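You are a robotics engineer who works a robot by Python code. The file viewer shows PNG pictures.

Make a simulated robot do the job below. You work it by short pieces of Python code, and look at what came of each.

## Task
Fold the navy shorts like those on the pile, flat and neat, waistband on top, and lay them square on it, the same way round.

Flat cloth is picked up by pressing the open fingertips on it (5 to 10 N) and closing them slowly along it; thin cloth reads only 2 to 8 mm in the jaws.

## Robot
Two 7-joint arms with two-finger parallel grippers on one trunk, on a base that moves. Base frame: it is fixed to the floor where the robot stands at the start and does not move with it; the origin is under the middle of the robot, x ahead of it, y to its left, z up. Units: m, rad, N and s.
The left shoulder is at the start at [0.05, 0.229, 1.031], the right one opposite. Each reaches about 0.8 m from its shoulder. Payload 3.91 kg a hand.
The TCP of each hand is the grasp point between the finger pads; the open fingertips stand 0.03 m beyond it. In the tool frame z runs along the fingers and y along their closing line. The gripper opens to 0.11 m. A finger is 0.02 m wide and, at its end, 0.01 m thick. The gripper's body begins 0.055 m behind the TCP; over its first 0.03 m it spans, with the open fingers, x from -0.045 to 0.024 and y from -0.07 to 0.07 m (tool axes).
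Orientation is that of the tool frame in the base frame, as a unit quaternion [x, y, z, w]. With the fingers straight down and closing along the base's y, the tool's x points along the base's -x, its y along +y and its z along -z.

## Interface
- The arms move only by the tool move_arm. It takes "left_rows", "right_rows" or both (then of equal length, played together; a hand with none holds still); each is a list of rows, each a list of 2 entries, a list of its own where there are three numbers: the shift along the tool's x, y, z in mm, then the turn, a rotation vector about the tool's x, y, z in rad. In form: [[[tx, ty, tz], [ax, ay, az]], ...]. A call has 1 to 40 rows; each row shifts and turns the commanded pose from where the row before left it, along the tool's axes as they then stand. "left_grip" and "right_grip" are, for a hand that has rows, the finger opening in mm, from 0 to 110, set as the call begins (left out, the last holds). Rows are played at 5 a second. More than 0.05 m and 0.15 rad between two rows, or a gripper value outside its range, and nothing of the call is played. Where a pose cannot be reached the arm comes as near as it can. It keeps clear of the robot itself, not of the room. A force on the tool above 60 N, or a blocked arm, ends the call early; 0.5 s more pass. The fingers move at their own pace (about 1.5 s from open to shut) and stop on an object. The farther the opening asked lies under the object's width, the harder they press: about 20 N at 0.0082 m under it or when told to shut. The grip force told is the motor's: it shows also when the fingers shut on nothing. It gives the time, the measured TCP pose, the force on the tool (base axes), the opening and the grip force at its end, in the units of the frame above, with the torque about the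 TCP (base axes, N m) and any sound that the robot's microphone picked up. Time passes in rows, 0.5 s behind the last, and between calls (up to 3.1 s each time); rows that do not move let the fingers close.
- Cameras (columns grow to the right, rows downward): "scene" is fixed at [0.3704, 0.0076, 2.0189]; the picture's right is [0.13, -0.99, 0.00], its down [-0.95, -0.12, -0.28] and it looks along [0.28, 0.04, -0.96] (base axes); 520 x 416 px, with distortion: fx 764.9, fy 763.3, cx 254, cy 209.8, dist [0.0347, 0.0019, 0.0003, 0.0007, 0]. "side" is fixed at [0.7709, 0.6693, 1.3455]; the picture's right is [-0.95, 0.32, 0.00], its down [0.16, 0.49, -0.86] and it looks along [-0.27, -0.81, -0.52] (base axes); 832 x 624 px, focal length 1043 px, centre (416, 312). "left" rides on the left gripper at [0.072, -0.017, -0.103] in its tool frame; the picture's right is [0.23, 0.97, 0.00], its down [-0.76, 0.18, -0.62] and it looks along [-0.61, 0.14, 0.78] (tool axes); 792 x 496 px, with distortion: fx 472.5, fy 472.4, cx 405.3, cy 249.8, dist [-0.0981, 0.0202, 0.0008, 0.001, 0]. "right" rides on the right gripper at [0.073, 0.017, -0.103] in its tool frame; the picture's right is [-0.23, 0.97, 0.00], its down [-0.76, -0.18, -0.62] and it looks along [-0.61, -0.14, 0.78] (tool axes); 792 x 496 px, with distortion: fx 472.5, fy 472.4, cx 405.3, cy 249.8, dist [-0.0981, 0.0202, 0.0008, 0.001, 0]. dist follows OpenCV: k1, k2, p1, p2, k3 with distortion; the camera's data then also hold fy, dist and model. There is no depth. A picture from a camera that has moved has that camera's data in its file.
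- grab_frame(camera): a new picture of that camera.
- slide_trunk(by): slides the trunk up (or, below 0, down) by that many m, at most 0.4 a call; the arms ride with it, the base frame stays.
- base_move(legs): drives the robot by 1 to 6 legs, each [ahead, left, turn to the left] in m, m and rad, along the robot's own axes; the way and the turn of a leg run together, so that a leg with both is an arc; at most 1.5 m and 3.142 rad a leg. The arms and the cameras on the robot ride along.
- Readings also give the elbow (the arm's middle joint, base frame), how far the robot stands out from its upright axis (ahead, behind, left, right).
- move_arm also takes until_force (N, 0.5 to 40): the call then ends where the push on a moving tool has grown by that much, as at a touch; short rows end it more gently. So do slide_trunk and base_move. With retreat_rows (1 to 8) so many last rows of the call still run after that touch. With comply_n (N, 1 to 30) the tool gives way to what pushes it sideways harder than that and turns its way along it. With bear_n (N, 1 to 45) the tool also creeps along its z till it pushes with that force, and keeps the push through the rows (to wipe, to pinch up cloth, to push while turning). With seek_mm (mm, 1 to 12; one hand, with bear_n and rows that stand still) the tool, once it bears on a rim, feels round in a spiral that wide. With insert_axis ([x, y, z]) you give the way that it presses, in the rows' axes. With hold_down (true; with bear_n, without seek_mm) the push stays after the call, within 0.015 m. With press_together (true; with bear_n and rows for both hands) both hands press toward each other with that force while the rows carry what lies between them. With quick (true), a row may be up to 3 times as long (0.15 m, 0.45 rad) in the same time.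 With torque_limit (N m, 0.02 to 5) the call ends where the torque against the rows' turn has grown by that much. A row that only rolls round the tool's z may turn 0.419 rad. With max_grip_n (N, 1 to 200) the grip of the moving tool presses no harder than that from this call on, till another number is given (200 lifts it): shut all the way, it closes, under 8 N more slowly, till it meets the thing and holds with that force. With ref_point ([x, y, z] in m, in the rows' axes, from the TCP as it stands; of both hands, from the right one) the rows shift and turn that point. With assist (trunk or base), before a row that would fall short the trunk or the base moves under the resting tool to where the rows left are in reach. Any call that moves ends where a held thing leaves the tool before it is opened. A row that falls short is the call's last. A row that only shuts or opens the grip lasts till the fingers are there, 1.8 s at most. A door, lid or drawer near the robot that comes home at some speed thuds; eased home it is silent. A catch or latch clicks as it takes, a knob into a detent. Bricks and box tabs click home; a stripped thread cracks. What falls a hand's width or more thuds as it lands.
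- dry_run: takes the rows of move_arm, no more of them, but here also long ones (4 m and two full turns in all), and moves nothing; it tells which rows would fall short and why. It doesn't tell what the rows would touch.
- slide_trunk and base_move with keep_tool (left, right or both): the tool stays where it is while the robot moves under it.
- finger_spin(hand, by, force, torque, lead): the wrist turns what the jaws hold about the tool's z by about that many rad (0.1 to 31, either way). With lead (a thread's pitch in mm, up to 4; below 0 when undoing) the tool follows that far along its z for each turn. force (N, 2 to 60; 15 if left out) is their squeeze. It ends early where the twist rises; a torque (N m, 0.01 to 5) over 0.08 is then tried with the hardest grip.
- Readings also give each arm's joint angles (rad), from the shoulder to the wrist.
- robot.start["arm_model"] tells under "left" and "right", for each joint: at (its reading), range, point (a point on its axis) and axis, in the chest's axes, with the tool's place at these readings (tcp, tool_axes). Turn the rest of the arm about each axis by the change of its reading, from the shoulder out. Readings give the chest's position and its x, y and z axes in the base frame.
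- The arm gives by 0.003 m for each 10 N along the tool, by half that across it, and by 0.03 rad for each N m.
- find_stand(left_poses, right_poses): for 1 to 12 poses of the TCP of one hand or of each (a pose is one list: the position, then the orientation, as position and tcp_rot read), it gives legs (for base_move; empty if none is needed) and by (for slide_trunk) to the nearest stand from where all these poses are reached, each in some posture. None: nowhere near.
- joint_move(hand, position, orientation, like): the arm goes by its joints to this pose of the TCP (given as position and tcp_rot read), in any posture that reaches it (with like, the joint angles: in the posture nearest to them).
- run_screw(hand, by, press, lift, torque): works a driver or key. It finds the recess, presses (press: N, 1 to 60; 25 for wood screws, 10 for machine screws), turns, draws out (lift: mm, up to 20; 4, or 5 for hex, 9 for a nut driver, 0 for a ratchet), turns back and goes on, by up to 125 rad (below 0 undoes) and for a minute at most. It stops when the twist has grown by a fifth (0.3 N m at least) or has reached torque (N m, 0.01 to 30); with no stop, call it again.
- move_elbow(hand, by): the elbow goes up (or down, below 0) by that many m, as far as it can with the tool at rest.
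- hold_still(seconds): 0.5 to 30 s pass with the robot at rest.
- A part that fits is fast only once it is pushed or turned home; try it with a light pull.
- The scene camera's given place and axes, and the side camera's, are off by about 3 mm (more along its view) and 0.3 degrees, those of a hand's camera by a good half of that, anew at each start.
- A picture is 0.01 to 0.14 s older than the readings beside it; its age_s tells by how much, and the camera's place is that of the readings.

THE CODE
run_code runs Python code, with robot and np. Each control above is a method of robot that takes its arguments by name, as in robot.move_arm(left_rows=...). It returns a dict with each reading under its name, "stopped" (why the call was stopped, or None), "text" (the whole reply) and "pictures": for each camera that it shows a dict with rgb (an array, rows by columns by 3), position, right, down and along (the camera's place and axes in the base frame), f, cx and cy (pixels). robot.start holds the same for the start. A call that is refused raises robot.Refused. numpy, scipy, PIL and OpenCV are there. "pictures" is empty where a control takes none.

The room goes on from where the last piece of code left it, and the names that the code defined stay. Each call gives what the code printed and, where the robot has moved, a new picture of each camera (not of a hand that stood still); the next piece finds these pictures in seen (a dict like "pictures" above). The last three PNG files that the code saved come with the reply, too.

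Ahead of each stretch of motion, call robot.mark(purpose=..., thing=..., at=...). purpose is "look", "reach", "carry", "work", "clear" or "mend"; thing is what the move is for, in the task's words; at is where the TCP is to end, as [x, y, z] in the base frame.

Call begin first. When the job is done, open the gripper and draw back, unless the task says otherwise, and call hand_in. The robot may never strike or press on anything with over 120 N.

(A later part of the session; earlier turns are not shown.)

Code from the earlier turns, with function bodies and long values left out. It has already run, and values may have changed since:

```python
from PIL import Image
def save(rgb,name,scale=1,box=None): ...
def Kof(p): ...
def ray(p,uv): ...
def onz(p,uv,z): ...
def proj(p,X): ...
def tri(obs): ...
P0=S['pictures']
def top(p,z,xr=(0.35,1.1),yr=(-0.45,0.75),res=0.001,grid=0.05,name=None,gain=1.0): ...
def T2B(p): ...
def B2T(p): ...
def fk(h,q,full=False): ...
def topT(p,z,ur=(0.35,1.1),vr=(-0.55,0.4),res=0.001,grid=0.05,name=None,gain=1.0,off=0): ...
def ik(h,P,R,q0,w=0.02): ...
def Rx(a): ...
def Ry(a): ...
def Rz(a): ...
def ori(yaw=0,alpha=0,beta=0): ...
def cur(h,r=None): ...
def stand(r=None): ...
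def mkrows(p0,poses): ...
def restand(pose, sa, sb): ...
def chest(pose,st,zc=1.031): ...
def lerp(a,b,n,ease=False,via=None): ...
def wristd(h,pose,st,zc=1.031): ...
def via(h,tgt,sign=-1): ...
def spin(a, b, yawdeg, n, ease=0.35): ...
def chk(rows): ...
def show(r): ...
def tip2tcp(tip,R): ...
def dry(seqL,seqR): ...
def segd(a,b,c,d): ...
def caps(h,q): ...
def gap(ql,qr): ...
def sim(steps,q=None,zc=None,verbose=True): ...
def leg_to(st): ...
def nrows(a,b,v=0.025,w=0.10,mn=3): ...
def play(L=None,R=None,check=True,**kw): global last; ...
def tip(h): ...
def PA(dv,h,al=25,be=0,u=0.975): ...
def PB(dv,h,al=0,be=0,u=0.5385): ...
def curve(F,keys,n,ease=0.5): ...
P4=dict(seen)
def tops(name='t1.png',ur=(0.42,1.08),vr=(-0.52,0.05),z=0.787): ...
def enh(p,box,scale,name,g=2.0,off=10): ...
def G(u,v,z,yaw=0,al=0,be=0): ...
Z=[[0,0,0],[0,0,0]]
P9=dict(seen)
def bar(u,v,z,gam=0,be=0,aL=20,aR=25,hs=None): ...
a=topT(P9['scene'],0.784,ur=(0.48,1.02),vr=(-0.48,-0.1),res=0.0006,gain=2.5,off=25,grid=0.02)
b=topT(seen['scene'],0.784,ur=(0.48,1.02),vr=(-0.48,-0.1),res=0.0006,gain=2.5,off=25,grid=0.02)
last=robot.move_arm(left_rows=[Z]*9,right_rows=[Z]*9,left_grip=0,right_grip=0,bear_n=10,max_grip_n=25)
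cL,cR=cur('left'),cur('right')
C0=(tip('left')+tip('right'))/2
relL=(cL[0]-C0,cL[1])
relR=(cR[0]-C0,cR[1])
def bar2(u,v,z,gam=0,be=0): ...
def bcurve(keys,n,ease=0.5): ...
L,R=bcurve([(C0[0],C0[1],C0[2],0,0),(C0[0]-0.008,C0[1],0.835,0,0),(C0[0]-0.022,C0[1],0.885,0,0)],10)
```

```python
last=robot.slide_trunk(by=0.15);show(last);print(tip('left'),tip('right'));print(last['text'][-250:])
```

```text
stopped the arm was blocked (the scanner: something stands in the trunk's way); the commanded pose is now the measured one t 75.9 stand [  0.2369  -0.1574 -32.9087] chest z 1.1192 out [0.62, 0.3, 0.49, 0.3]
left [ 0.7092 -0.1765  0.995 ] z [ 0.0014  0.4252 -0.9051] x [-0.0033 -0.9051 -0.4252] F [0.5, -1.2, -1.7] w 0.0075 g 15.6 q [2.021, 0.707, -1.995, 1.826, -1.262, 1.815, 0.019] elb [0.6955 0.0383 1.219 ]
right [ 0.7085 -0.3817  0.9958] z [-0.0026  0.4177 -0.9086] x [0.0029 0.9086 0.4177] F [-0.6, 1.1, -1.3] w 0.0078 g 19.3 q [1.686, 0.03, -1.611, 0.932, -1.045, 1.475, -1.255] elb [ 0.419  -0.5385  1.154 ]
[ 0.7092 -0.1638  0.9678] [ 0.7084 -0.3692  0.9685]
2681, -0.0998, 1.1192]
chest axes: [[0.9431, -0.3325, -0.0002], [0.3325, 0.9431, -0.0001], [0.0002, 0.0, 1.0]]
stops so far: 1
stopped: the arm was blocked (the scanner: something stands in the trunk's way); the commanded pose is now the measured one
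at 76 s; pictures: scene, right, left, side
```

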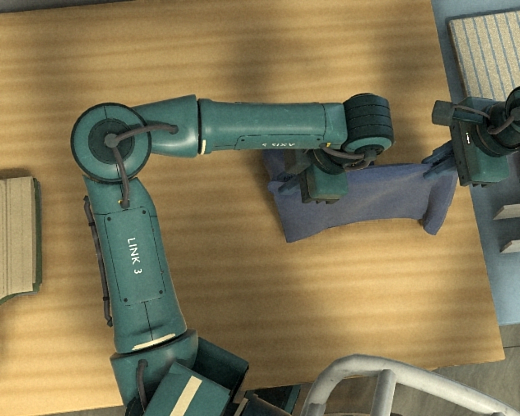

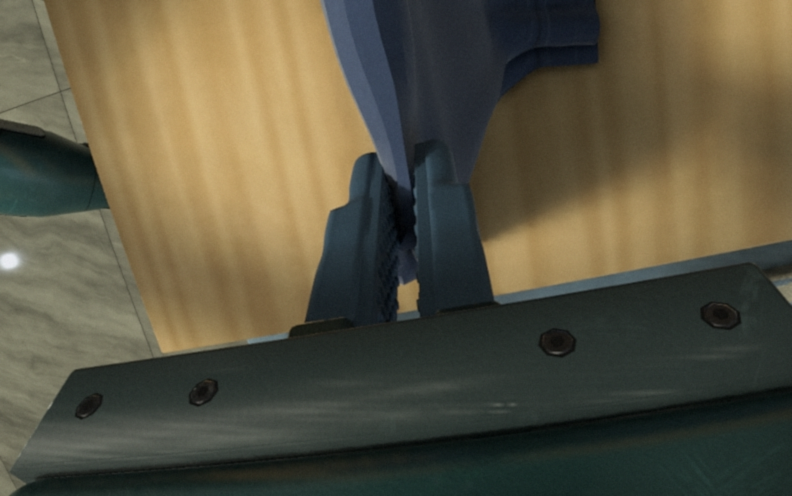

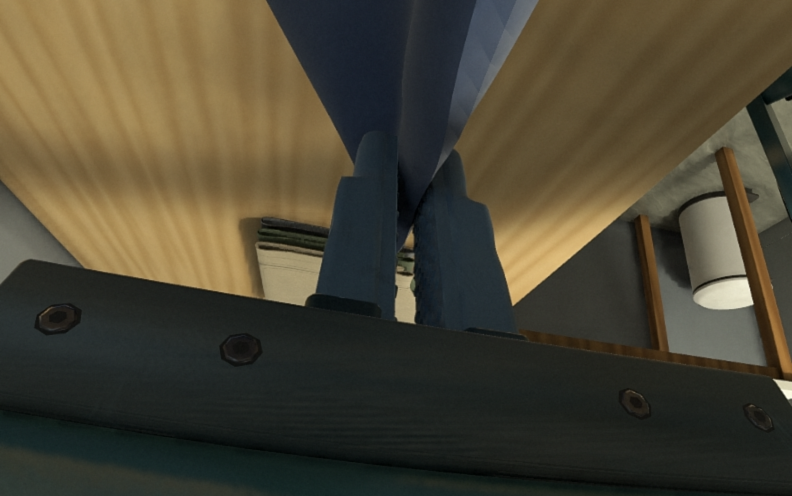

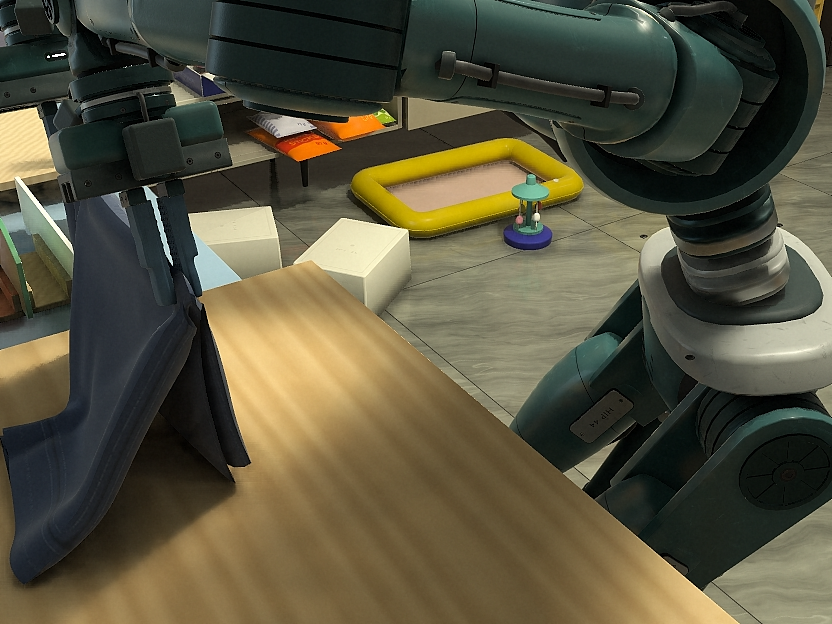

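```python
st=stand();zc=last['chest position'][2]
S3a=np.array([0.125,0.655,-33.]);S3b=np.array([0.13,0.745,-33.])
def bar_at(k,sa,sb):
    # bar key as seen at stand sa -> key at stand sb
    p,_=restand((np.array(k[:3]),np.eye(3)),sa,sb);return (p[0],p[1],p[2],k[3]+sb[2]-sa[2],k[4])
kS=(0.694,0.245,1.10,-90,50)
kE=bar_at(kS,S3a,st);print(kE)
C=(tip('left')+tip('right'))/2
keys=[(C[0],C[1],C[2],0,0),(0.70,-0.275,1.05,-5,8),(0.705,-0.33,1.105,-28,22),(0.745,-0.44,1.11,-60,38),kE]
L,R=bcurve(keys,30,0.5)
o=sim([('%d'%i,st,L[i],R[i]) for i in range(2,30,3)]);q=o[-1][3]
print(chk(mkrows(cur('left'),L)),chk(mkrows(cur('right'),R)))
o=sim([('w',S3a,*bar2(0.694,0.27,1.05,-90,52)),('h',S3a,*bar2(0.694,0.32,0.985,-90,54)),('h2',S3a,*bar2(0.694,0.37,0.955,-90,56)),('h2b',S3b,*bar2(0.694,0.37,0.955,-90,56)),('m',S3b,*bar2(0.694,0.44,0.885,-90,60)),('e',S3b,*bar2(0.694,0.497,0.83,-90,64)),('w',S3b,*bar2(0.694,0.54,0.855,-90,64))],q)
for x in o[3:]:
    P,Rr,ps,ax=fk('left',x[3]['left'],True);print(x[0],'left elbow',Rz(S3b[2])@ps[3]+np.array([S3b[0],S3b[1],zc]),'wrist',Rz(S3b[2])@ps[5]+np.array([S3b[0],S3b[1],zc]))
print(dry(L,R))
```

```text
(np.float64(0.8065786135224836), np.float64(-0.5665178569724557), np.float64(1.0999999999999999), np.float64(-89.90867769590875), 50)
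2        eL 0.000 eR 0.000 gap 0.034 [ 2.06  0.69 -1.97  1.83 -1.24  1.85  0.03] [ 1.72  0.08 -1.59  1.   -1.04  1.46 -1.22]
5        eL 0.000 eR 0.000 gap 0.034 [ 2.12  0.67 -1.95  1.84 -1.23  1.9   0.03] [ 1.77  0.14 -1.57  1.1  -1.04  1.44 -1.16]
8        eL 0.000 eR 0.000 gap 0.034 [ 2.18  0.65 -1.92  1.84 -1.25  1.93 -0.  ] [ 1.83  0.22 -1.55  1.22 -1.05  1.38 -1.07]
11       eL 0.000 eR 0.000 gap 0.034 [ 2.23  0.6  -1.89  1.81 -1.35  1.93 -0.14] [ 1.91  0.36 -1.54  1.43 -1.13  1.27 -0.86]
14       eL 0.000 eR 0.000 gap 0.034 [ 2.25  0.55 -1.87  1.78 -1.51  1.83 -0.33] [ 2.01  0.5  -1.58  1.68 -1.3   1.16 -0.52]
17       eL 0.000 eR 0.000 gap 0.034 [ 2.21  0.51 -1.87  1.71 -1.7   1.6  -0.53] [ 2.08  0.57 -1.65  1.85 -1.57  1.14 -0.14]
20       eL 0.000 eR 0.000 gap 0.034 [ 2.11  0.46 -1.86  1.55 -1.84  1.31 -0.75] [ 2.13  0.52 -1.73  1.88 -1.8   1.24  0.18]
23       eL 0.000 eR 0.000 gap 0.034 [ 2.    0.38 -1.82  1.32 -1.85  1.04 -1.  ] [ 2.14  0.42 -1.81  1.81 -1.92  1.36  0.37]
26       eL 0.000 eR 0.000 gap 0.034 [ 1.87  0.25 -1.73  0.99 -1.74  0.84 -1.35] [ 2.13  0.31 -1.87  1.67 -1.98  1.45  0.47]
29       eL 0.000 eR 0.000 gap 0.030 [ 1.75  0.05 -1.56  0.54 -1.56  0.78 -1.83] [ 2.1   0.22 -1.92  1.52 -2.    1.51  0.5 ]
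(np.float64(27.754981188616764), np.float64(0.10605093364377217)) (np.float64(14.720529782697804), np.float64(0.1060509336437721))
w        eL 0.000 eR 0.000 gap 0.034 [ 1.69  0.24 -1.63  0.87 -1.69  0.65 -1.61] [ 2.03  0.15 -1.97  1.57 -2.07  1.53  0.64]
h        eL 0.000 eR 0.000 gap 0.034 [ 1.59  0.45 -1.67  1.16 -1.92  0.52 -1.4 ] [ 1.92  0.   -2.02  1.57 -2.13  1.59  0.81]
h2       eL 0.000 eR 0.000 gap 0.034 [ 1.51  0.63 -1.65  1.34 -2.07  0.46 -1.29] [ 1.85 -0.15 -2.04  1.52 -2.14  1.66  0.89]
h2b      eL 0.000 eR 0.000 gap 0.034 [ 1.5   0.32 -1.64  1.   -1.98  0.45 -1.39] [ 1.88  0.06 -2.11  1.6  -2.22  1.53  0.84]
m        eL 0.000 eR 0.000 gap 0.034 [ 1.26  0.55 -1.49  1.23 -2.32  0.35 -1.23] [ 1.71 -0.18 -2.18  1.47 -2.27  1.64  0.98]
e        eL 0.000 eR 0.000 gap 0.034 [ 1.03  0.67 -1.35  1.29 -2.47  0.19 -1.22] [ 1.5  -0.36 -2.22  1.26 -2.36  1.74  0.98]
w        eL 0.000 eR 0.000 gap 0.034 [ 1.06  0.83 -1.38  1.45 -2.41  0.2  -1.22] [ 1.34 -0.36 -1.95  1.22 -2.64  1.92  0.79]
h2b left elbow [0.5908 0.8125 1.0975] wrist [0.7022 0.5352 1.0642]
m left elbow [0.5952 0.8882 1.0363] wrist [0.7023 0.6124 0.9825]
e left elbow [0.5784 0.9389 0.9918] wrist [0.7022 0.6758 0.9152]
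w left elbow [0.5792 0.9832 1.0133] wrist [0.7022 0.7188 0.9402]
every row is in reach
at 76 s; pictures: scene, side
```

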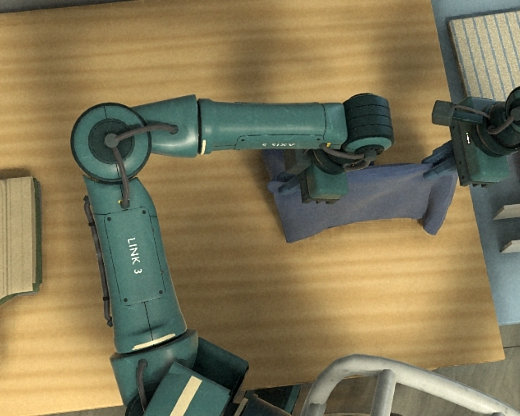

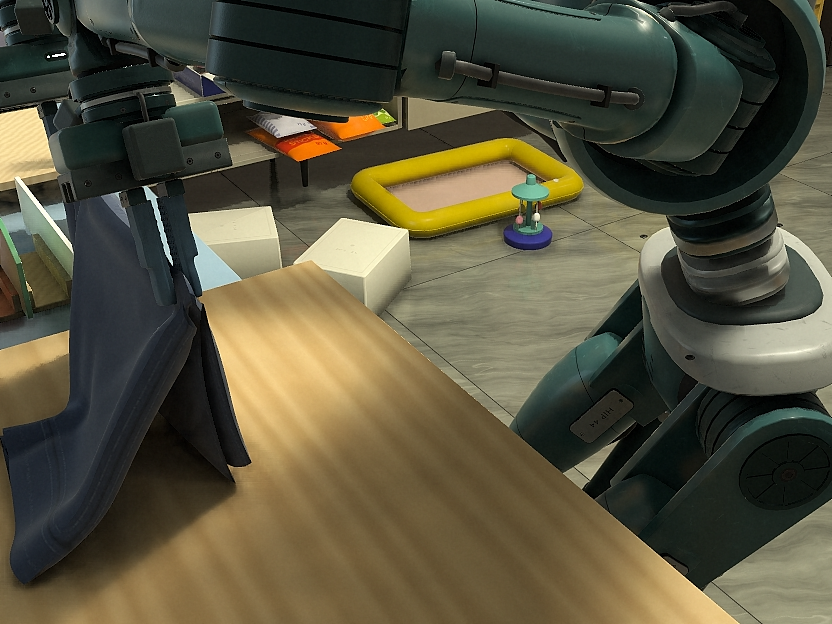

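```python
relL=(relL[0]-np.array([0,0.0008,0]),relL[1]);relR=(relR[0]+np.array([0,0.0008,0]),relR[1])
kS=(0.69,0.255,1.112,-90,50)
kE=bar_at(kS,S3a,st)
keys=[(C[0],C[1],C[2],0,0),(0.70,-0.278,1.052,-6,9),(0.705,-0.335,1.11,-30,24),(0.745,-0.44,1.118,-61,39),kE]
L,R=bcurve(keys,36,0.6)
print(chk(mkrows(cur('left'),L)),chk(mkrows(cur('right'),R)))
robot.mark(purpose='carry',thing='navy shorts, to the pile',at=T2B([0.796,0.52,0.845]).tolist())
play(L,R);print(tip('left'),tip('right'))
```

```text
(np.float64(22.99625575205613), np.float64(0.08785803732375892)) (np.float64(13.024109248036728), np.float64(0.08785803732375894))
stopped None t 84.6 stand [  0.2369  -0.1574 -32.9087] chest z 1.1212 out [0.78, 0.3, 0.32, 0.34]
left [ 0.8905 -0.5354  1.1299] z [ 0.4328 -0.6939 -0.5756] x [-0.9015 -0.3283 -0.282 ] F [-0.2, -0.5, -0.4] w 0.0069 g 14.4 q [1.819, 0.136, -1.688, 0.705, -1.51, 0.756, -1.73] elb [ 0.6686 -0.141   1.1951]
right [ 0.6884 -0.5357  1.1299] z [ 0.4326 -0.693  -0.5767] x [0.9016 0.3309 0.2786] F [0.0, 0.1, -2.2] w 0.0077 g 18.6 q [2.169, 0.185, -1.969, 1.529, -1.922, 1.475, 0.527] elb [ 0.3499 -0.5527  1.2881]
stops so far: 1
[ 0.9035 -0.5562  1.1126] [ 0.7014 -0.5565  1.1126]
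at 85 s; pictures: scene, right, left, side
```

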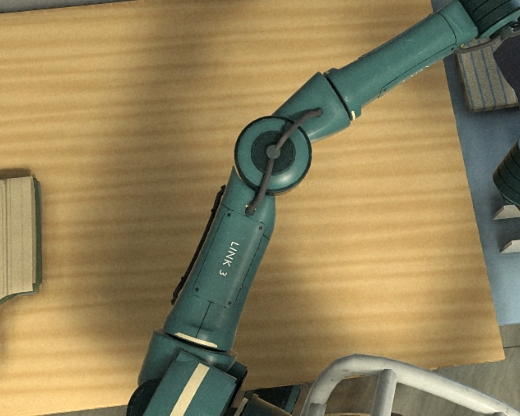

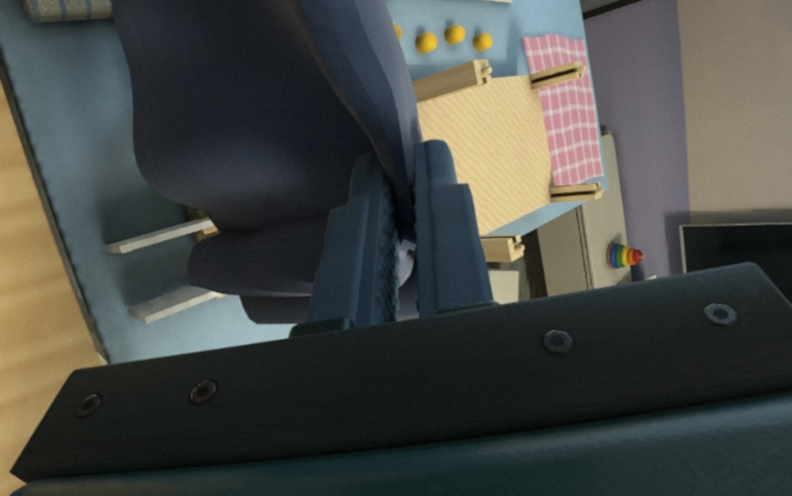

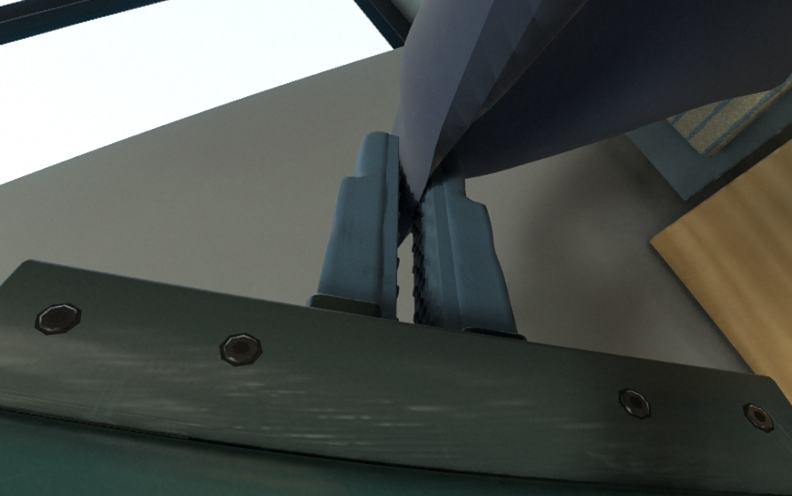

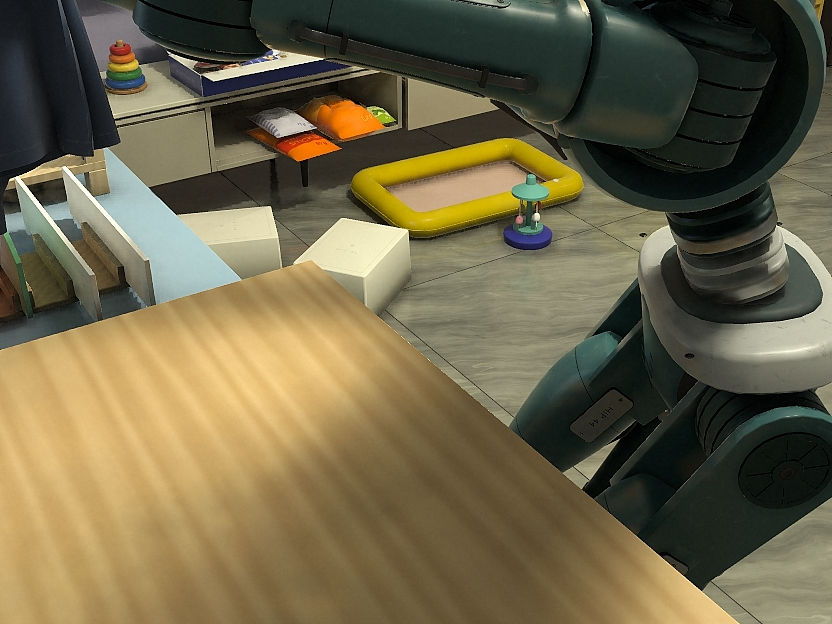

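```python
print(leg_to(S3a))
last=robot.base_move(legs=[leg_to(S3a)]);show(last);print(tip('left'),tip('right'));print(last['text'][-200:])
```

```text
[-0.5358529096045154, 0.6208252994655974, -0.0015938748868997983]
stopped stopped in leg 1: the robot was blocked (the scanner: something stands in the base's way); the commanded pose is now the measured one t 94.4 stand [  0.1632   0.3915 -32.9087] chest z 1.1213 out [0.78, 0.3, 0.32, 0.34]
left [0.8164 0.0139 1.1303] z [ 0.4328 -0.6939 -0.5756] x [-0.9015 -0.3283 -0.282 ] F [-0.3, -0.5, -0.2] w 0.0069 g 15.0 q [1.819, 0.133, -1.686, 0.702, -1.508, 0.756, -1.733] elb [0.5938 0.4089 1.195 ]
right [0.6145 0.0137 1.1298] z [ 0.4326 -0.693  -0.5767] x [0.9016 0.3309 0.2786] F [0.1, -0.1, -2.2] w 0.0077 g 18.6 q [2.169, 0.185, -1.969, 1.527, -1.922, 1.475, 0.527] elb [ 0.2763 -0.0028  1.2881]
[ 0.8293 -0.0069  1.113 ] [ 0.6274 -0.0071  1.1125]
3], [0.3332, 0.9429, 0.0], [0.0003, -0.0001, 1.0]]
stops so far: 2
stopped in leg 1: the robot was blocked (the scanner: something stands in the base's way); the commanded pose is now the measured one
at 94 s; pictures: scene, right, left, side
```

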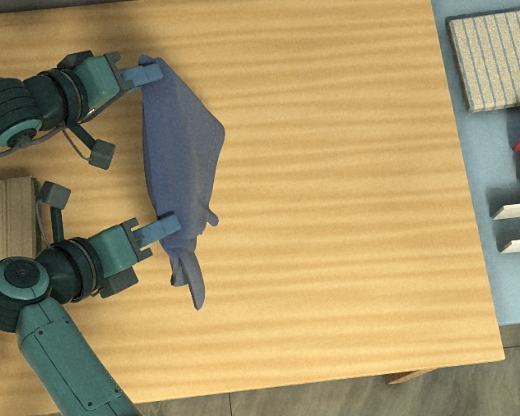

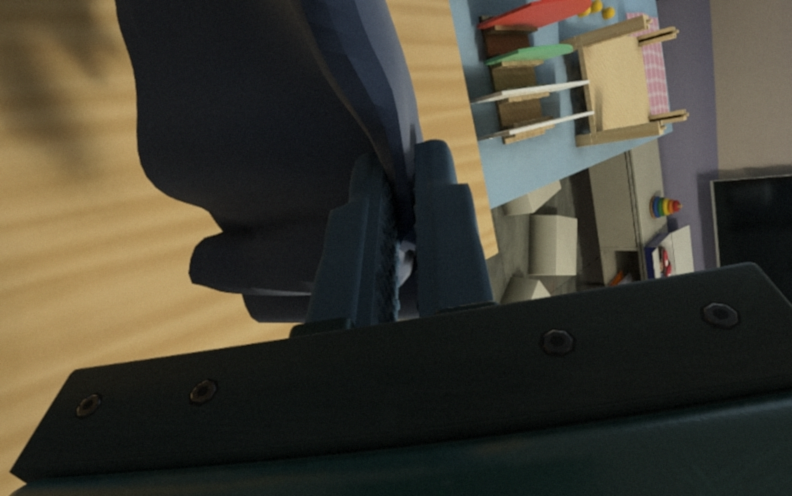

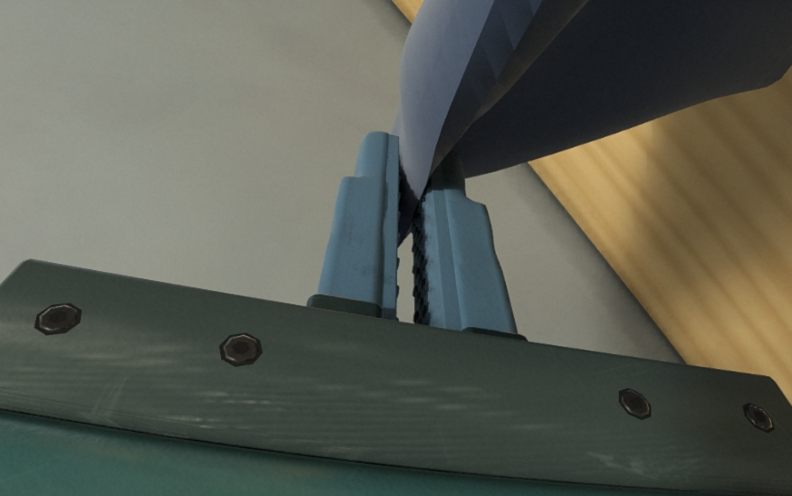

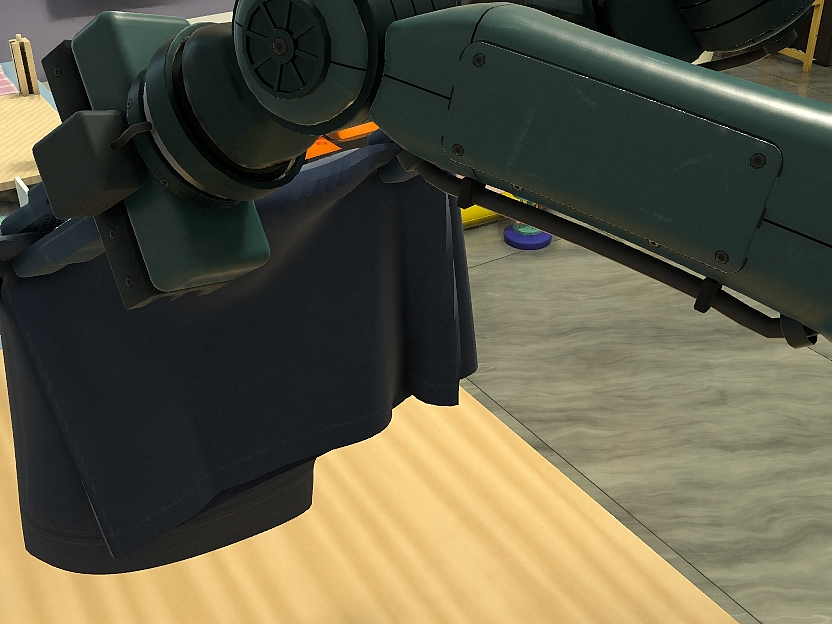

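```python
P10=dict(seen)
import os
print(os.getcwd(),sorted(os.listdir('.'))[:80])
print(last['text'])
```

```text
/workdir/runs/start0 ['.link', '.mark', '.new', '.shown', 'a.png', 'b.png', 'c.png', 'left.png', 'now.json', 'pics', 'printed.txt', 's2.png', 'scene.png', 't1.png', 't2.png']
time_s: 94.4
left_position: [0.7902, 0.2055, 1.1303]
left_tcp_rot: [-0.195, 0.866, -0.387, 0.25]
left_ft_force: [-0.3, -0.5, -0.2]
left_moment: [0.15, 0.17, 0.07]
left_gripper_width: 0.0069
left_grasp_force: 15.0
left_joint angles: [1.819, 0.133, -1.686, 0.702, -1.508, 0.756, -1.733]
left_elbow: [0.481, 0.5371, 1.195]
right_position: [0.594, 0.1578, 1.1298]
right_tcp_rot: [0.866, 0.197, 0.249, 0.387]
right_ft_force: [0.1, -0.1, -2.2]
right_moment: [-0.04, -0.03, 0.05]
right_gripper_width: 0.0077
right_grasp_force: 18.6
right_joint angles: [2.169, 0.185, -1.969, 1.527, -1.922, 1.475, 0.527]
right_elbow: [0.2692, 0.0622, 1.2881]
trunk travel left (down, up): [-0.341, 0.162]
robot x, y, heading: [0.0666, 0.4189, -0.337]
stands out: [0.78, 0.3, 0.32, 0.34]
chest position: [0.067, 0.4173, 1.1213]
chest axes: [[0.9429, -0.3332, -0.0003], [0.3332, 0.9429, 0.0], [0.0003, -0.0001, 1.0]]
stops so far: 2
stopped in leg 1: the robot was blocked (the scanner: something stands in the base's way); the commanded pose is now the measured one
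at 94 s; pictures: none, as the robot has not moved
```

```python
fs=sorted(os.listdir('pics'));print(len(fs),fs[-40:])
```

```text
294 ['090_left.json', '090_left.png', '090_right.json', '090_right.png', '090_scene.json', '090_scene.png', '090_side.json', '090_side.png', '092_left.json', '092_left.png', '092_right.json', '092_right.png', '092_scene.json', '092_scene.png', '092_side.json', '092_side.png', '094_left.json', '094_left.png', '094_right.json', '094_right.png', '094_scene.json', '094_scene.png', '094_side.json', '094_side.png', '097_left.json', '097_left.png', '097_right.json', '097_right.png', '097_scene.json', '097_scene.png', '097_side.json', '097_side.png', '099_left.json', '099_left.png', '099_right.json', '099_right.png', '099_scene.json', '099_scene.png', '099_side.json', '099_side.png']
at 94 s; pictures: none, as the robot has not moved
```

```python
import json
ls=[f for f in fs if f.endswith('left.png')];print(ls[-10:])
def load(n):
    d=json.load(open('pics/'+n+'.json'));d['rgb']=np.array(Image.open('pics/'+n+'.png').convert('RGB'));return d
d=load(ls[-5][:-4]);print({k:v for k,v in d.items() if k!='rgb'})
for f in ls[-8:]:
    d=load(f[:-4]);print(f,B2T(d['position']),B2T(d['along']))
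```

```text
['071_left.png', '076_left.png', '080_left.png', '083_left.png', '086_left.png', '090_left.png', '092_left.png', '094_left.png', '097_left.png', '099_left.png']
{'position': [0.7731, -0.1056, 0.9674], 'right': [-0.8991, -0.4271, -0.0961], 'down': [-0.2719, 0.3728, 0.8872], 'along': [-0.3431, 0.8238, -0.4514], 'f': 472.5, 'cx': 405.3, 'cy': 249.8, 'fy': 472.4, 'dist': [-0.0981, 0.0202, 0.0008, 0.001, 0], 'model': 'radial', 'age_s': 0.023}
080_left.png [ 0.7465 -0.293   0.886 ] [-0.1383  0.8837 -0.447 ]
083_left.png [ 0.7466 -0.2851  0.8736] [-0.1374  0.8797 -0.4554]
086_left.png [ 0.7464 -0.2861  0.8737] [-0.1344  0.8824 -0.4509]
090_left.png [ 0.7266 -0.2844  0.9674] [-0.1398  0.8814 -0.4514]
092_left.png [ 0.7261 -0.2849  1.0564] [-0.14    0.8813 -0.4513]
094_left.png [ 0.7261 -0.2849  1.0564] [-0.1399  0.8814 -0.4513]
097_left.png [ 0.7807 -0.4968  1.1801] [ 0.8869 -0.2526 -0.3868]
099_left.png [0.7065 0.0524 1.1805] [ 0.8866 -0.2536 -0.3867]
at 94 s; pictures: none, as the robot has not moved
```

```python
d=load('092_left')
enh(d,(470,40,792,420),3,'a.png',2.0,0)
i1=topT(d,0.0,ur=(-0.8,0.7),vr=(0.0,1.4),res=0.0025,grid=0.1,gain=1.8)
i2=topT(P4['right'],0.0,ur=(-0.8,0.7),vr=(0.0,1.4),res=0.0025,grid=0.1,gain=1.5)
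Image.fromarray(np.hstack([i1,i2])).save('b.png')
topT(P0['left'],0.776,ur=(0.4,1.1),vr=(0.3,0.85),res=0.0007,grid=0.05,gain=1.2,name='c.png')
print(B2T(onz(d,(512,306),0.776)))
```

```text
[0.4339 0.3922 0.776 ]
at 94 s; pictures: a.png, b.png, c.png
```

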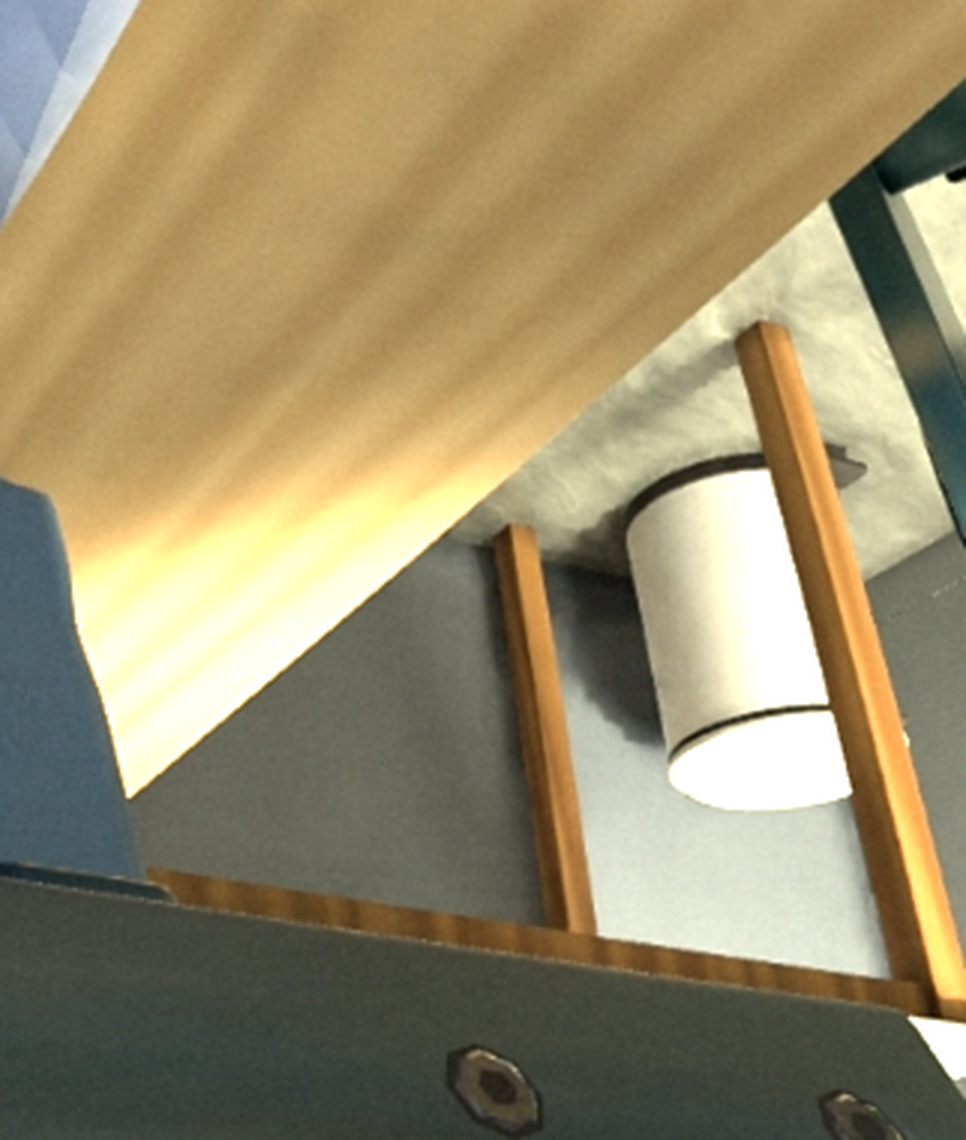

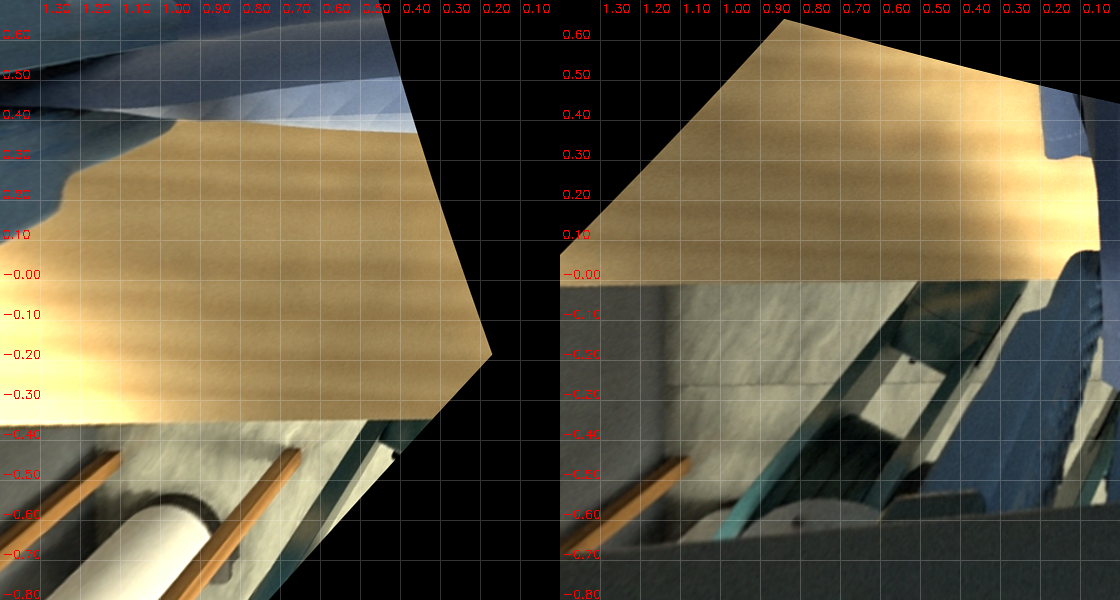

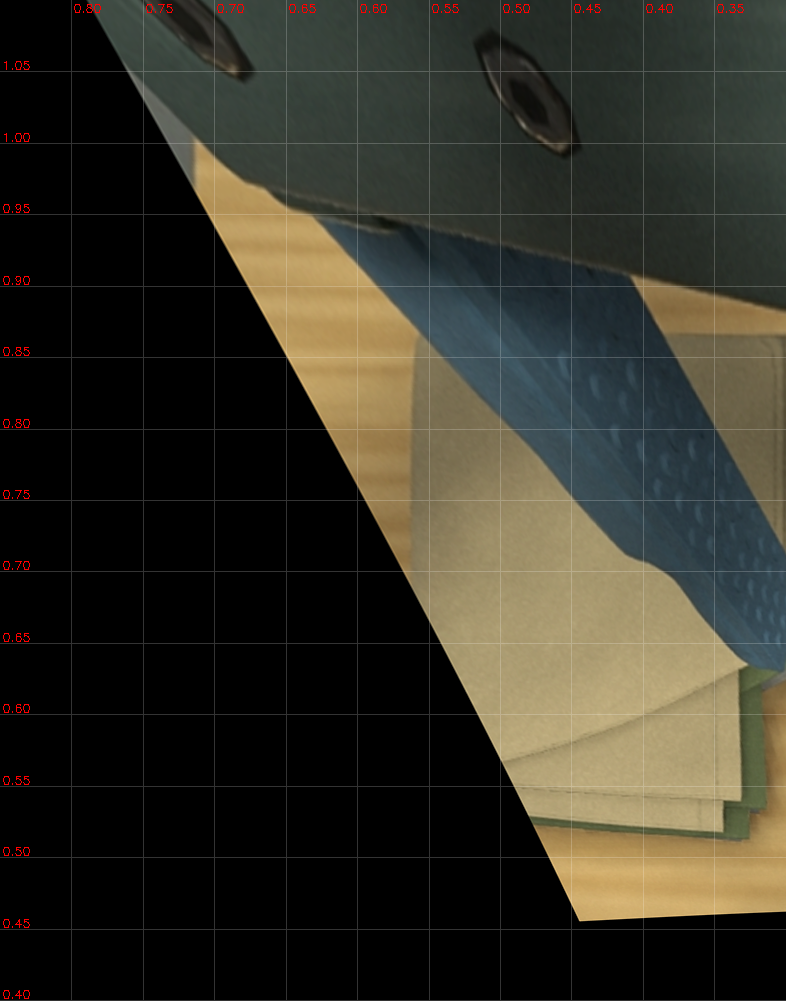

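```python
for uv in[(780,367),(668,351),(521,330)]:
    c,v=ray(d,uv);c=B2T(c);v=B2T(v);print(uv,[c+v*(y-c[1])/v[1] for y in(0.62,0.66)])
print('legs',B2T(onz(d,(724,149),0)),B2T(onz(d,(641,216),0)))
q0={h:np.array(last[h+'_joint angles']) for h in('left','right')}
st=stand();zc=last['chest position'][2]
def trial(s3,zc,bE,verbose=False,b0=45):
    steps=[('a',st,*bar2(0.70,0.1,1.112,-90,48)),('b',st,*bar2(0.694,0.2,1.11,-90,b0))]
    steps+=[('k%d'%i,st+(np.array(s3)-st)*i/3,*bar2(0.694,0.2,1.11,-90,b0)) for i in(1,2,3)]
    steps+=[('w',s3,*bar2(0.694,0.27,1.05,-90,b0)),('h',s3,*bar2(0.694,0.35,0.97,-90,b0)),('m',s3,*bar2(0.694,0.43,0.895,-90,(b0+bE)/2)),('e',s3,*bar2(0.694,0.497,0.83,-90,bE)),('x',s3,*bar2(0.694,0.53,0.86,-90,bE))]
    o=sim(steps,q0,zc=zc,verbose=verbose)
    el=max((Rz(s3[2])@fk('left',x[3]['left'],True)[2][3])[1]+s3[1] for x in o[4:])
    return [round(float(x[1]['left']),3) for x in o],[round(float(x[1]['right']),3) for x in o],round(min(x[2] for x in o),3),round(el,2),np.round(o[-2][3]['right'],2)
for s3 in[(0.2,0.35,0),(0.2,0.35,12),(0.2,0.35,25),(0.22,0.30,20),(0.22,0.33,35)]:
    for bE in(45,60):
        r=trial(s3,zc,bE);print(s3,bE,'L',max(r[0][:5]),r[0][5:],'R',max(r[1][:5]),r[1][5:],r[2:])
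```

```text
(780, 367) [array([-0.3858,  0.62  ,  0.7282]), array([-0.435 ,  0.66  ,  0.7137])]
(668, 351) [array([-0.0524,  0.62  ,  0.7296]), array([-0.0868,  0.66  ,  0.7152])]
(521, 330) [array([0.3151, 0.62  , 0.7329]), array([0.297 , 0.66  , 0.7186])]
legs [-0.4354  0.6592  0.    ] [-0.441   1.1088  0.    ]
(0.2, 0.35, 0) 45 L 0.0 [0.0, 0.0, 0.0, 0.0, 0.0] R 0.0 [0.0, 0.0, 0.044, 0.105, 0.138] (np.float64(0.028), np.float64(0.81), array([ 1.27, -0.36, -1.72,  1.31, -2.3 ,  1.97,  1.37]))
(0.2, 0.35, 0) 60 L 0.0 [0.0, 0.0, 0.0, 0.0, 0.0] R 0.0 [0.0, 0.0, 0.071, 0.156, 0.188] (np.float64(0.028), np.float64(0.8), array([ 1.3 , -0.36, -1.81,  1.3 , -2.28,  1.97,  1.27]))
(0.2, 0.35, 12) 45 L 0.0 [0.0, 0.0, 0.0, 0.0, 0.0] R 0.0 [0.0, 0.0, 0.0, 0.044, 0.073] (np.float64(0.016), np.float64(0.78), array([ 1.43, -0.36, -1.9 ,  1.19, -1.92,  1.97,  1.55]))
(0.2, 0.35, 12) 60 L 0.0 [0.0, 0.0, 0.0, 0.002, 0.0] R 0.0 [0.0, 0.0, 0.015, 0.099, 0.127] (np.float64(0.012), np.float64(0.75), array([ 1.46, -0.36, -1.99,  1.19, -1.88,  1.97,  1.46]))
(0.2, 0.35, 25) 45 L 0.055 [0.0, 0.0, 0.0, 0.002, 0.001] R 0.0 [0.0, 0.0, 0.0, 0.0, 0.003] (np.float64(-0.073), np.float64(0.71), array([ 1.68, -0.36, -2.26,  1.22, -1.4 ,  1.79,  1.71]))
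(0.2, 0.35, 25) 60 L 0.055 [0.0, 0.0, 0.0, 0.029, 0.026] R 0.0 [0.0, 0.0, 0.0, 0.034, 0.06] (np.float64(-0.073), np.float64(0.7), array([ 1.56, -0.36, -2.23,  1.11, -1.51,  1.97,  1.57]))
(0.22, 0.3, 20) 45 L 0.0 [0.0, 0.0, 0.0, 0.0, 0.0] R 0.0 [0.0, 0.0, 0.0, 0.05, 0.079] (np.float64(-0.009), np.float64(0.73), array([ 1.44, -0.36, -1.9 ,  1.12, -1.84,  1.97,  1.62]))
(0.22, 0.3, 20) 60 L 0.0 [0.0, 0.0, 0.0, 0.021, 0.019] R 0.0 [0.0, 0.0, 0.021, 0.105, 0.133] (np.float64(-0.015), np.float64(0.71), array([ 1.47, -0.36, -1.99,  1.12, -1.77,  1.97,  1.52]))
(0.22, 0.33, 35) 45 L 0.09 [0.034, 0.0, 0.0, 0.023, 0.023] R 0.0 [0.0, 0.0, 0.0, 0.0, 0.0] (np.float64(-0.094), np.float64(0.68), array([ 1.81, -0.33, -2.41,  1.34, -1.16,  1.66,  1.81]))
(0.22, 0.33, 35) 60 L 0.09 [0.034, 0.0, 0.0, 0.049, 0.047] R 0.0 [0.0, 0.0, 0.0, 0.005, 0.029] (np.float64(-0.089), np.float64(0.67), array([ 1.59, -0.36, -2.37,  1.09, -1.28,  1.97,  1.65]))
at 94 s; pictures: none, as the robot has not moved
```

```python
def trial(s3,zc,b0,bE,v0=0.22,verbose=False):
    steps=[('a',st,*bar2(0.71,0.1,1.112,-90,50)),('b',st,*bar2(0.694,v0,1.10,-90,b0))]
    steps+=[('k%d'%i,st+(np.array(s3)-st)*i/3,*bar2(0.694,v0,1.10,-90,b0)) for i in(1,2,3)]
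    steps+=[('w',s3,*bar2(0.694,0.27,1.05,-90,b0)),('h',s3,*bar2(0.694,0.35,0.97,-90,b0+(bE-b0)*0.4)),('m',s3,*bar2(0.694,0.43,0.895,-90,b0+(bE-b0)*0.7)),('e',s3,*bar2(0.694,0.497,0.83,-90,bE)),('x',s3,*bar2(0.694,0.52,0.865,-90,bE-5))]
    o=sim(steps,q0,zc=zc,verbose=verbose)
    el=max((Rz(s3[2])@fk('left',x[3]['left'],True)[2][3])[1]+s3[1] for x in o[4:])
    return [round(float(x[1]['left']),3) for x in o],[round(float(x[1]['right']),3) for x in o],[round(float(x[2]),3) for x in o],round(float(el),2),np.round(o[-2][3]['right'],2)
for s3 in[(0.22,0.35,12),(0.22,0.35,18),(0.23,0.36,22),(0.22,0.35,26)]:
    for bE in(30,40):
        r=trial(s3,zc,50,bE,0.24);print(s3,bE,'L',r[0][1:],'R',r[1][1:],'gap',r[2][3:],r[3:])
```

```text
(0.22, 0.35, 12) 30 L [0.0, 0.0, 0.0, 0.0, 0.0, 0.0, 0.0, 0.0, 0.0] R [0.0, 0.0, 0.0, 0.0, 0.0, 0.0, 0.0, 0.0, 0.0] gap [0.031, 0.027, 0.027, 0.026, 0.022, 0.019, 0.016] (0.78, array([ 1.5 , -0.36, -1.9 ,  1.3 , -1.84,  1.87,  1.76]))
(0.22, 0.35, 12) 40 L [0.0, 0.0, 0.0, 0.0, 0.0, 0.0, 0.0, 0.0, 0.0] R [0.0, 0.0, 0.0, 0.0, 0.0, 0.0, 0.0, 0.03, 0.032] gap [0.031, 0.027, 0.027, 0.026, 0.02, 0.024, 0.023] (0.79, array([ 1.44, -0.36, -1.88,  1.25, -1.9 ,  1.97,  1.65]))
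(0.22, 0.35, 18) 30 L [0.0, 0.0, 0.0, 0.0, 0.0, 0.0, 0.0, 0.0, 0.0] R [0.0, 0.0, 0.0, 0.0, 0.0, 0.0, 0.0, 0.0, 0.0] gap [0.029, 0.023, 0.024, 0.021, 0.017, 0.013, 0.011] (0.76, array([ 1.76, -0.36, -2.15,  1.4 , -1.48,  1.61,  1.87]))
(0.22, 0.35, 18) 40 L [0.0, 0.0, 0.0, 0.0, 0.0, 0.0, 0.0, 0.0, 0.0] R [0.0, 0.0, 0.0, 0.0, 0.0, 0.0, 0.0, 0.0, 0.0] gap [0.029, 0.023, 0.024, 0.021, 0.016, -0.002, -0.003] (0.77, array([ 1.5 , -0.36, -1.98,  1.22, -1.74,  1.96,  1.73]))
(0.23, 0.36, 22) 30 L [0.0, 0.0, 0.0, 0.0, 0.0, 0.0, 0.0, 0.0, 0.0] R [0.0, 0.0, 0.0, 0.0, 0.0, 0.0, 0.0, 0.0, 0.0] gap [0.029, 0.022, 0.023, 0.021, 0.017, 0.012, 0.01] (0.76, array([ 1.87, -0.33, -2.24,  1.53, -1.36,  1.51,  1.95]))
(0.23, 0.36, 22) 40 L [0.0, 0.0, 0.0, 0.0, 0.0, 0.0, 0.0, 0.0, 0.0] R [0.0, 0.0, 0.0, 0.0, 0.0, 0.0, 0.0, 0.0, 0.0] gap [0.029, 0.022, 0.023, 0.02, 0.015, -0.003, -0.004] (0.77, array([ 1.71, -0.36, -2.18,  1.36, -1.43,  1.76,  1.84]))
(0.22, 0.35, 26) 30 L [0.0, 0.0, 0.0, 0.003, 0.0, 0.0, 0.0, 0.0, 0.0] R [0.0, 0.0, 0.0, 0.0, 0.0, 0.0, 0.0, 0.0, 0.0] gap [0.027, 0.015, 0.017, 0.016, 0.009, -0.002, -0.005] (0.73, array([ 1.87, -0.28, -2.26,  1.53, -1.35,  1.5 ,  1.96]))
(0.22, 0.35, 26) 40 L [0.0, 0.0, 0.0, 0.003, 0.0, 0.0, 0.0, 0.0, 0.0] R [0.0, 0.0, 0.0, 0.0, 0.0, 0.0, 0.0, 0.0, 0.0] gap [0.027, 0.015, 0.017, 0.016, 0.002, -0.018, -0.02] (0.74, array([ 1.79, -0.36, -2.3 ,  1.36, -1.3 ,  1.65,  1.83]))
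at 94 s; pictures: none, as the robot has not moved
```

```python
topT(P10['scene'],0.90,ur=(0.45,0.92),vr=(-0.2,0.2),res=0.0005,gain=2.2,off=20,grid=0.025,name='a.png')
enh(P10['side'],(0,130,520,600),2,'b.png',3.5,5)
for nme,a,b in[('waist outer corner',(218,222),(311,508)),('waist far corner',(224,128),(25,548)),('hem near corner A',(201,308),(478,372)),('hem near corner B',(174,284),(458,404)),('inner hem corner',(145,130),(115,557))]:
    X,e=tri([(P10['scene'],a),(P10['side'],b)]);print(nme,B2T(X),e)
S3=np.array([0.22,0.35,16.])
seq=[(st,(0.71,0.1,1.112,-90,50)),(st,(0.694,0.23,1.10,-90,50))]+[(st+(S3-st)*i/4,(0.694,0.23,1.10,-90,50)) for i in(1,2,3,4)]
seq+=[(S3,k) for k in[(0.694,0.27,1.05,-90,48),(0.694,0.35,0.97,-90,43),(0.694,0.43,0.895,-90,38),(0.694,0.47,0.86,-90,36),(0.694,0.50,0.83,-90,35),(0.694,0.52,0.865,-90,30)]]
LL=[restand(bar2(*k)[0],s,st) for s,k in seq];RR=[restand(bar2(*k)[1],s,st) for s,k in seq]
print(dry(LL,RR))
```

```text
waist outer corner [ 0.6796 -0.0519  0.8475] [0.0111, 0.0111]
waist far corner [ 0.8489 -0.0863  0.8631] [0.0072, 0.0072]
hem near corner A [ 0.543  -0.024   0.9275] [0.0013, 0.0013]
hem near corner B [0.5817 0.0101 0.9353] [0.0028, 0.0028]
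inner hem corner [0.8216 0.0346 0.9418] [0.0029, 0.0029]
every row is in reach
at 94 s; pictures: scene, side, a.png, b.png
```

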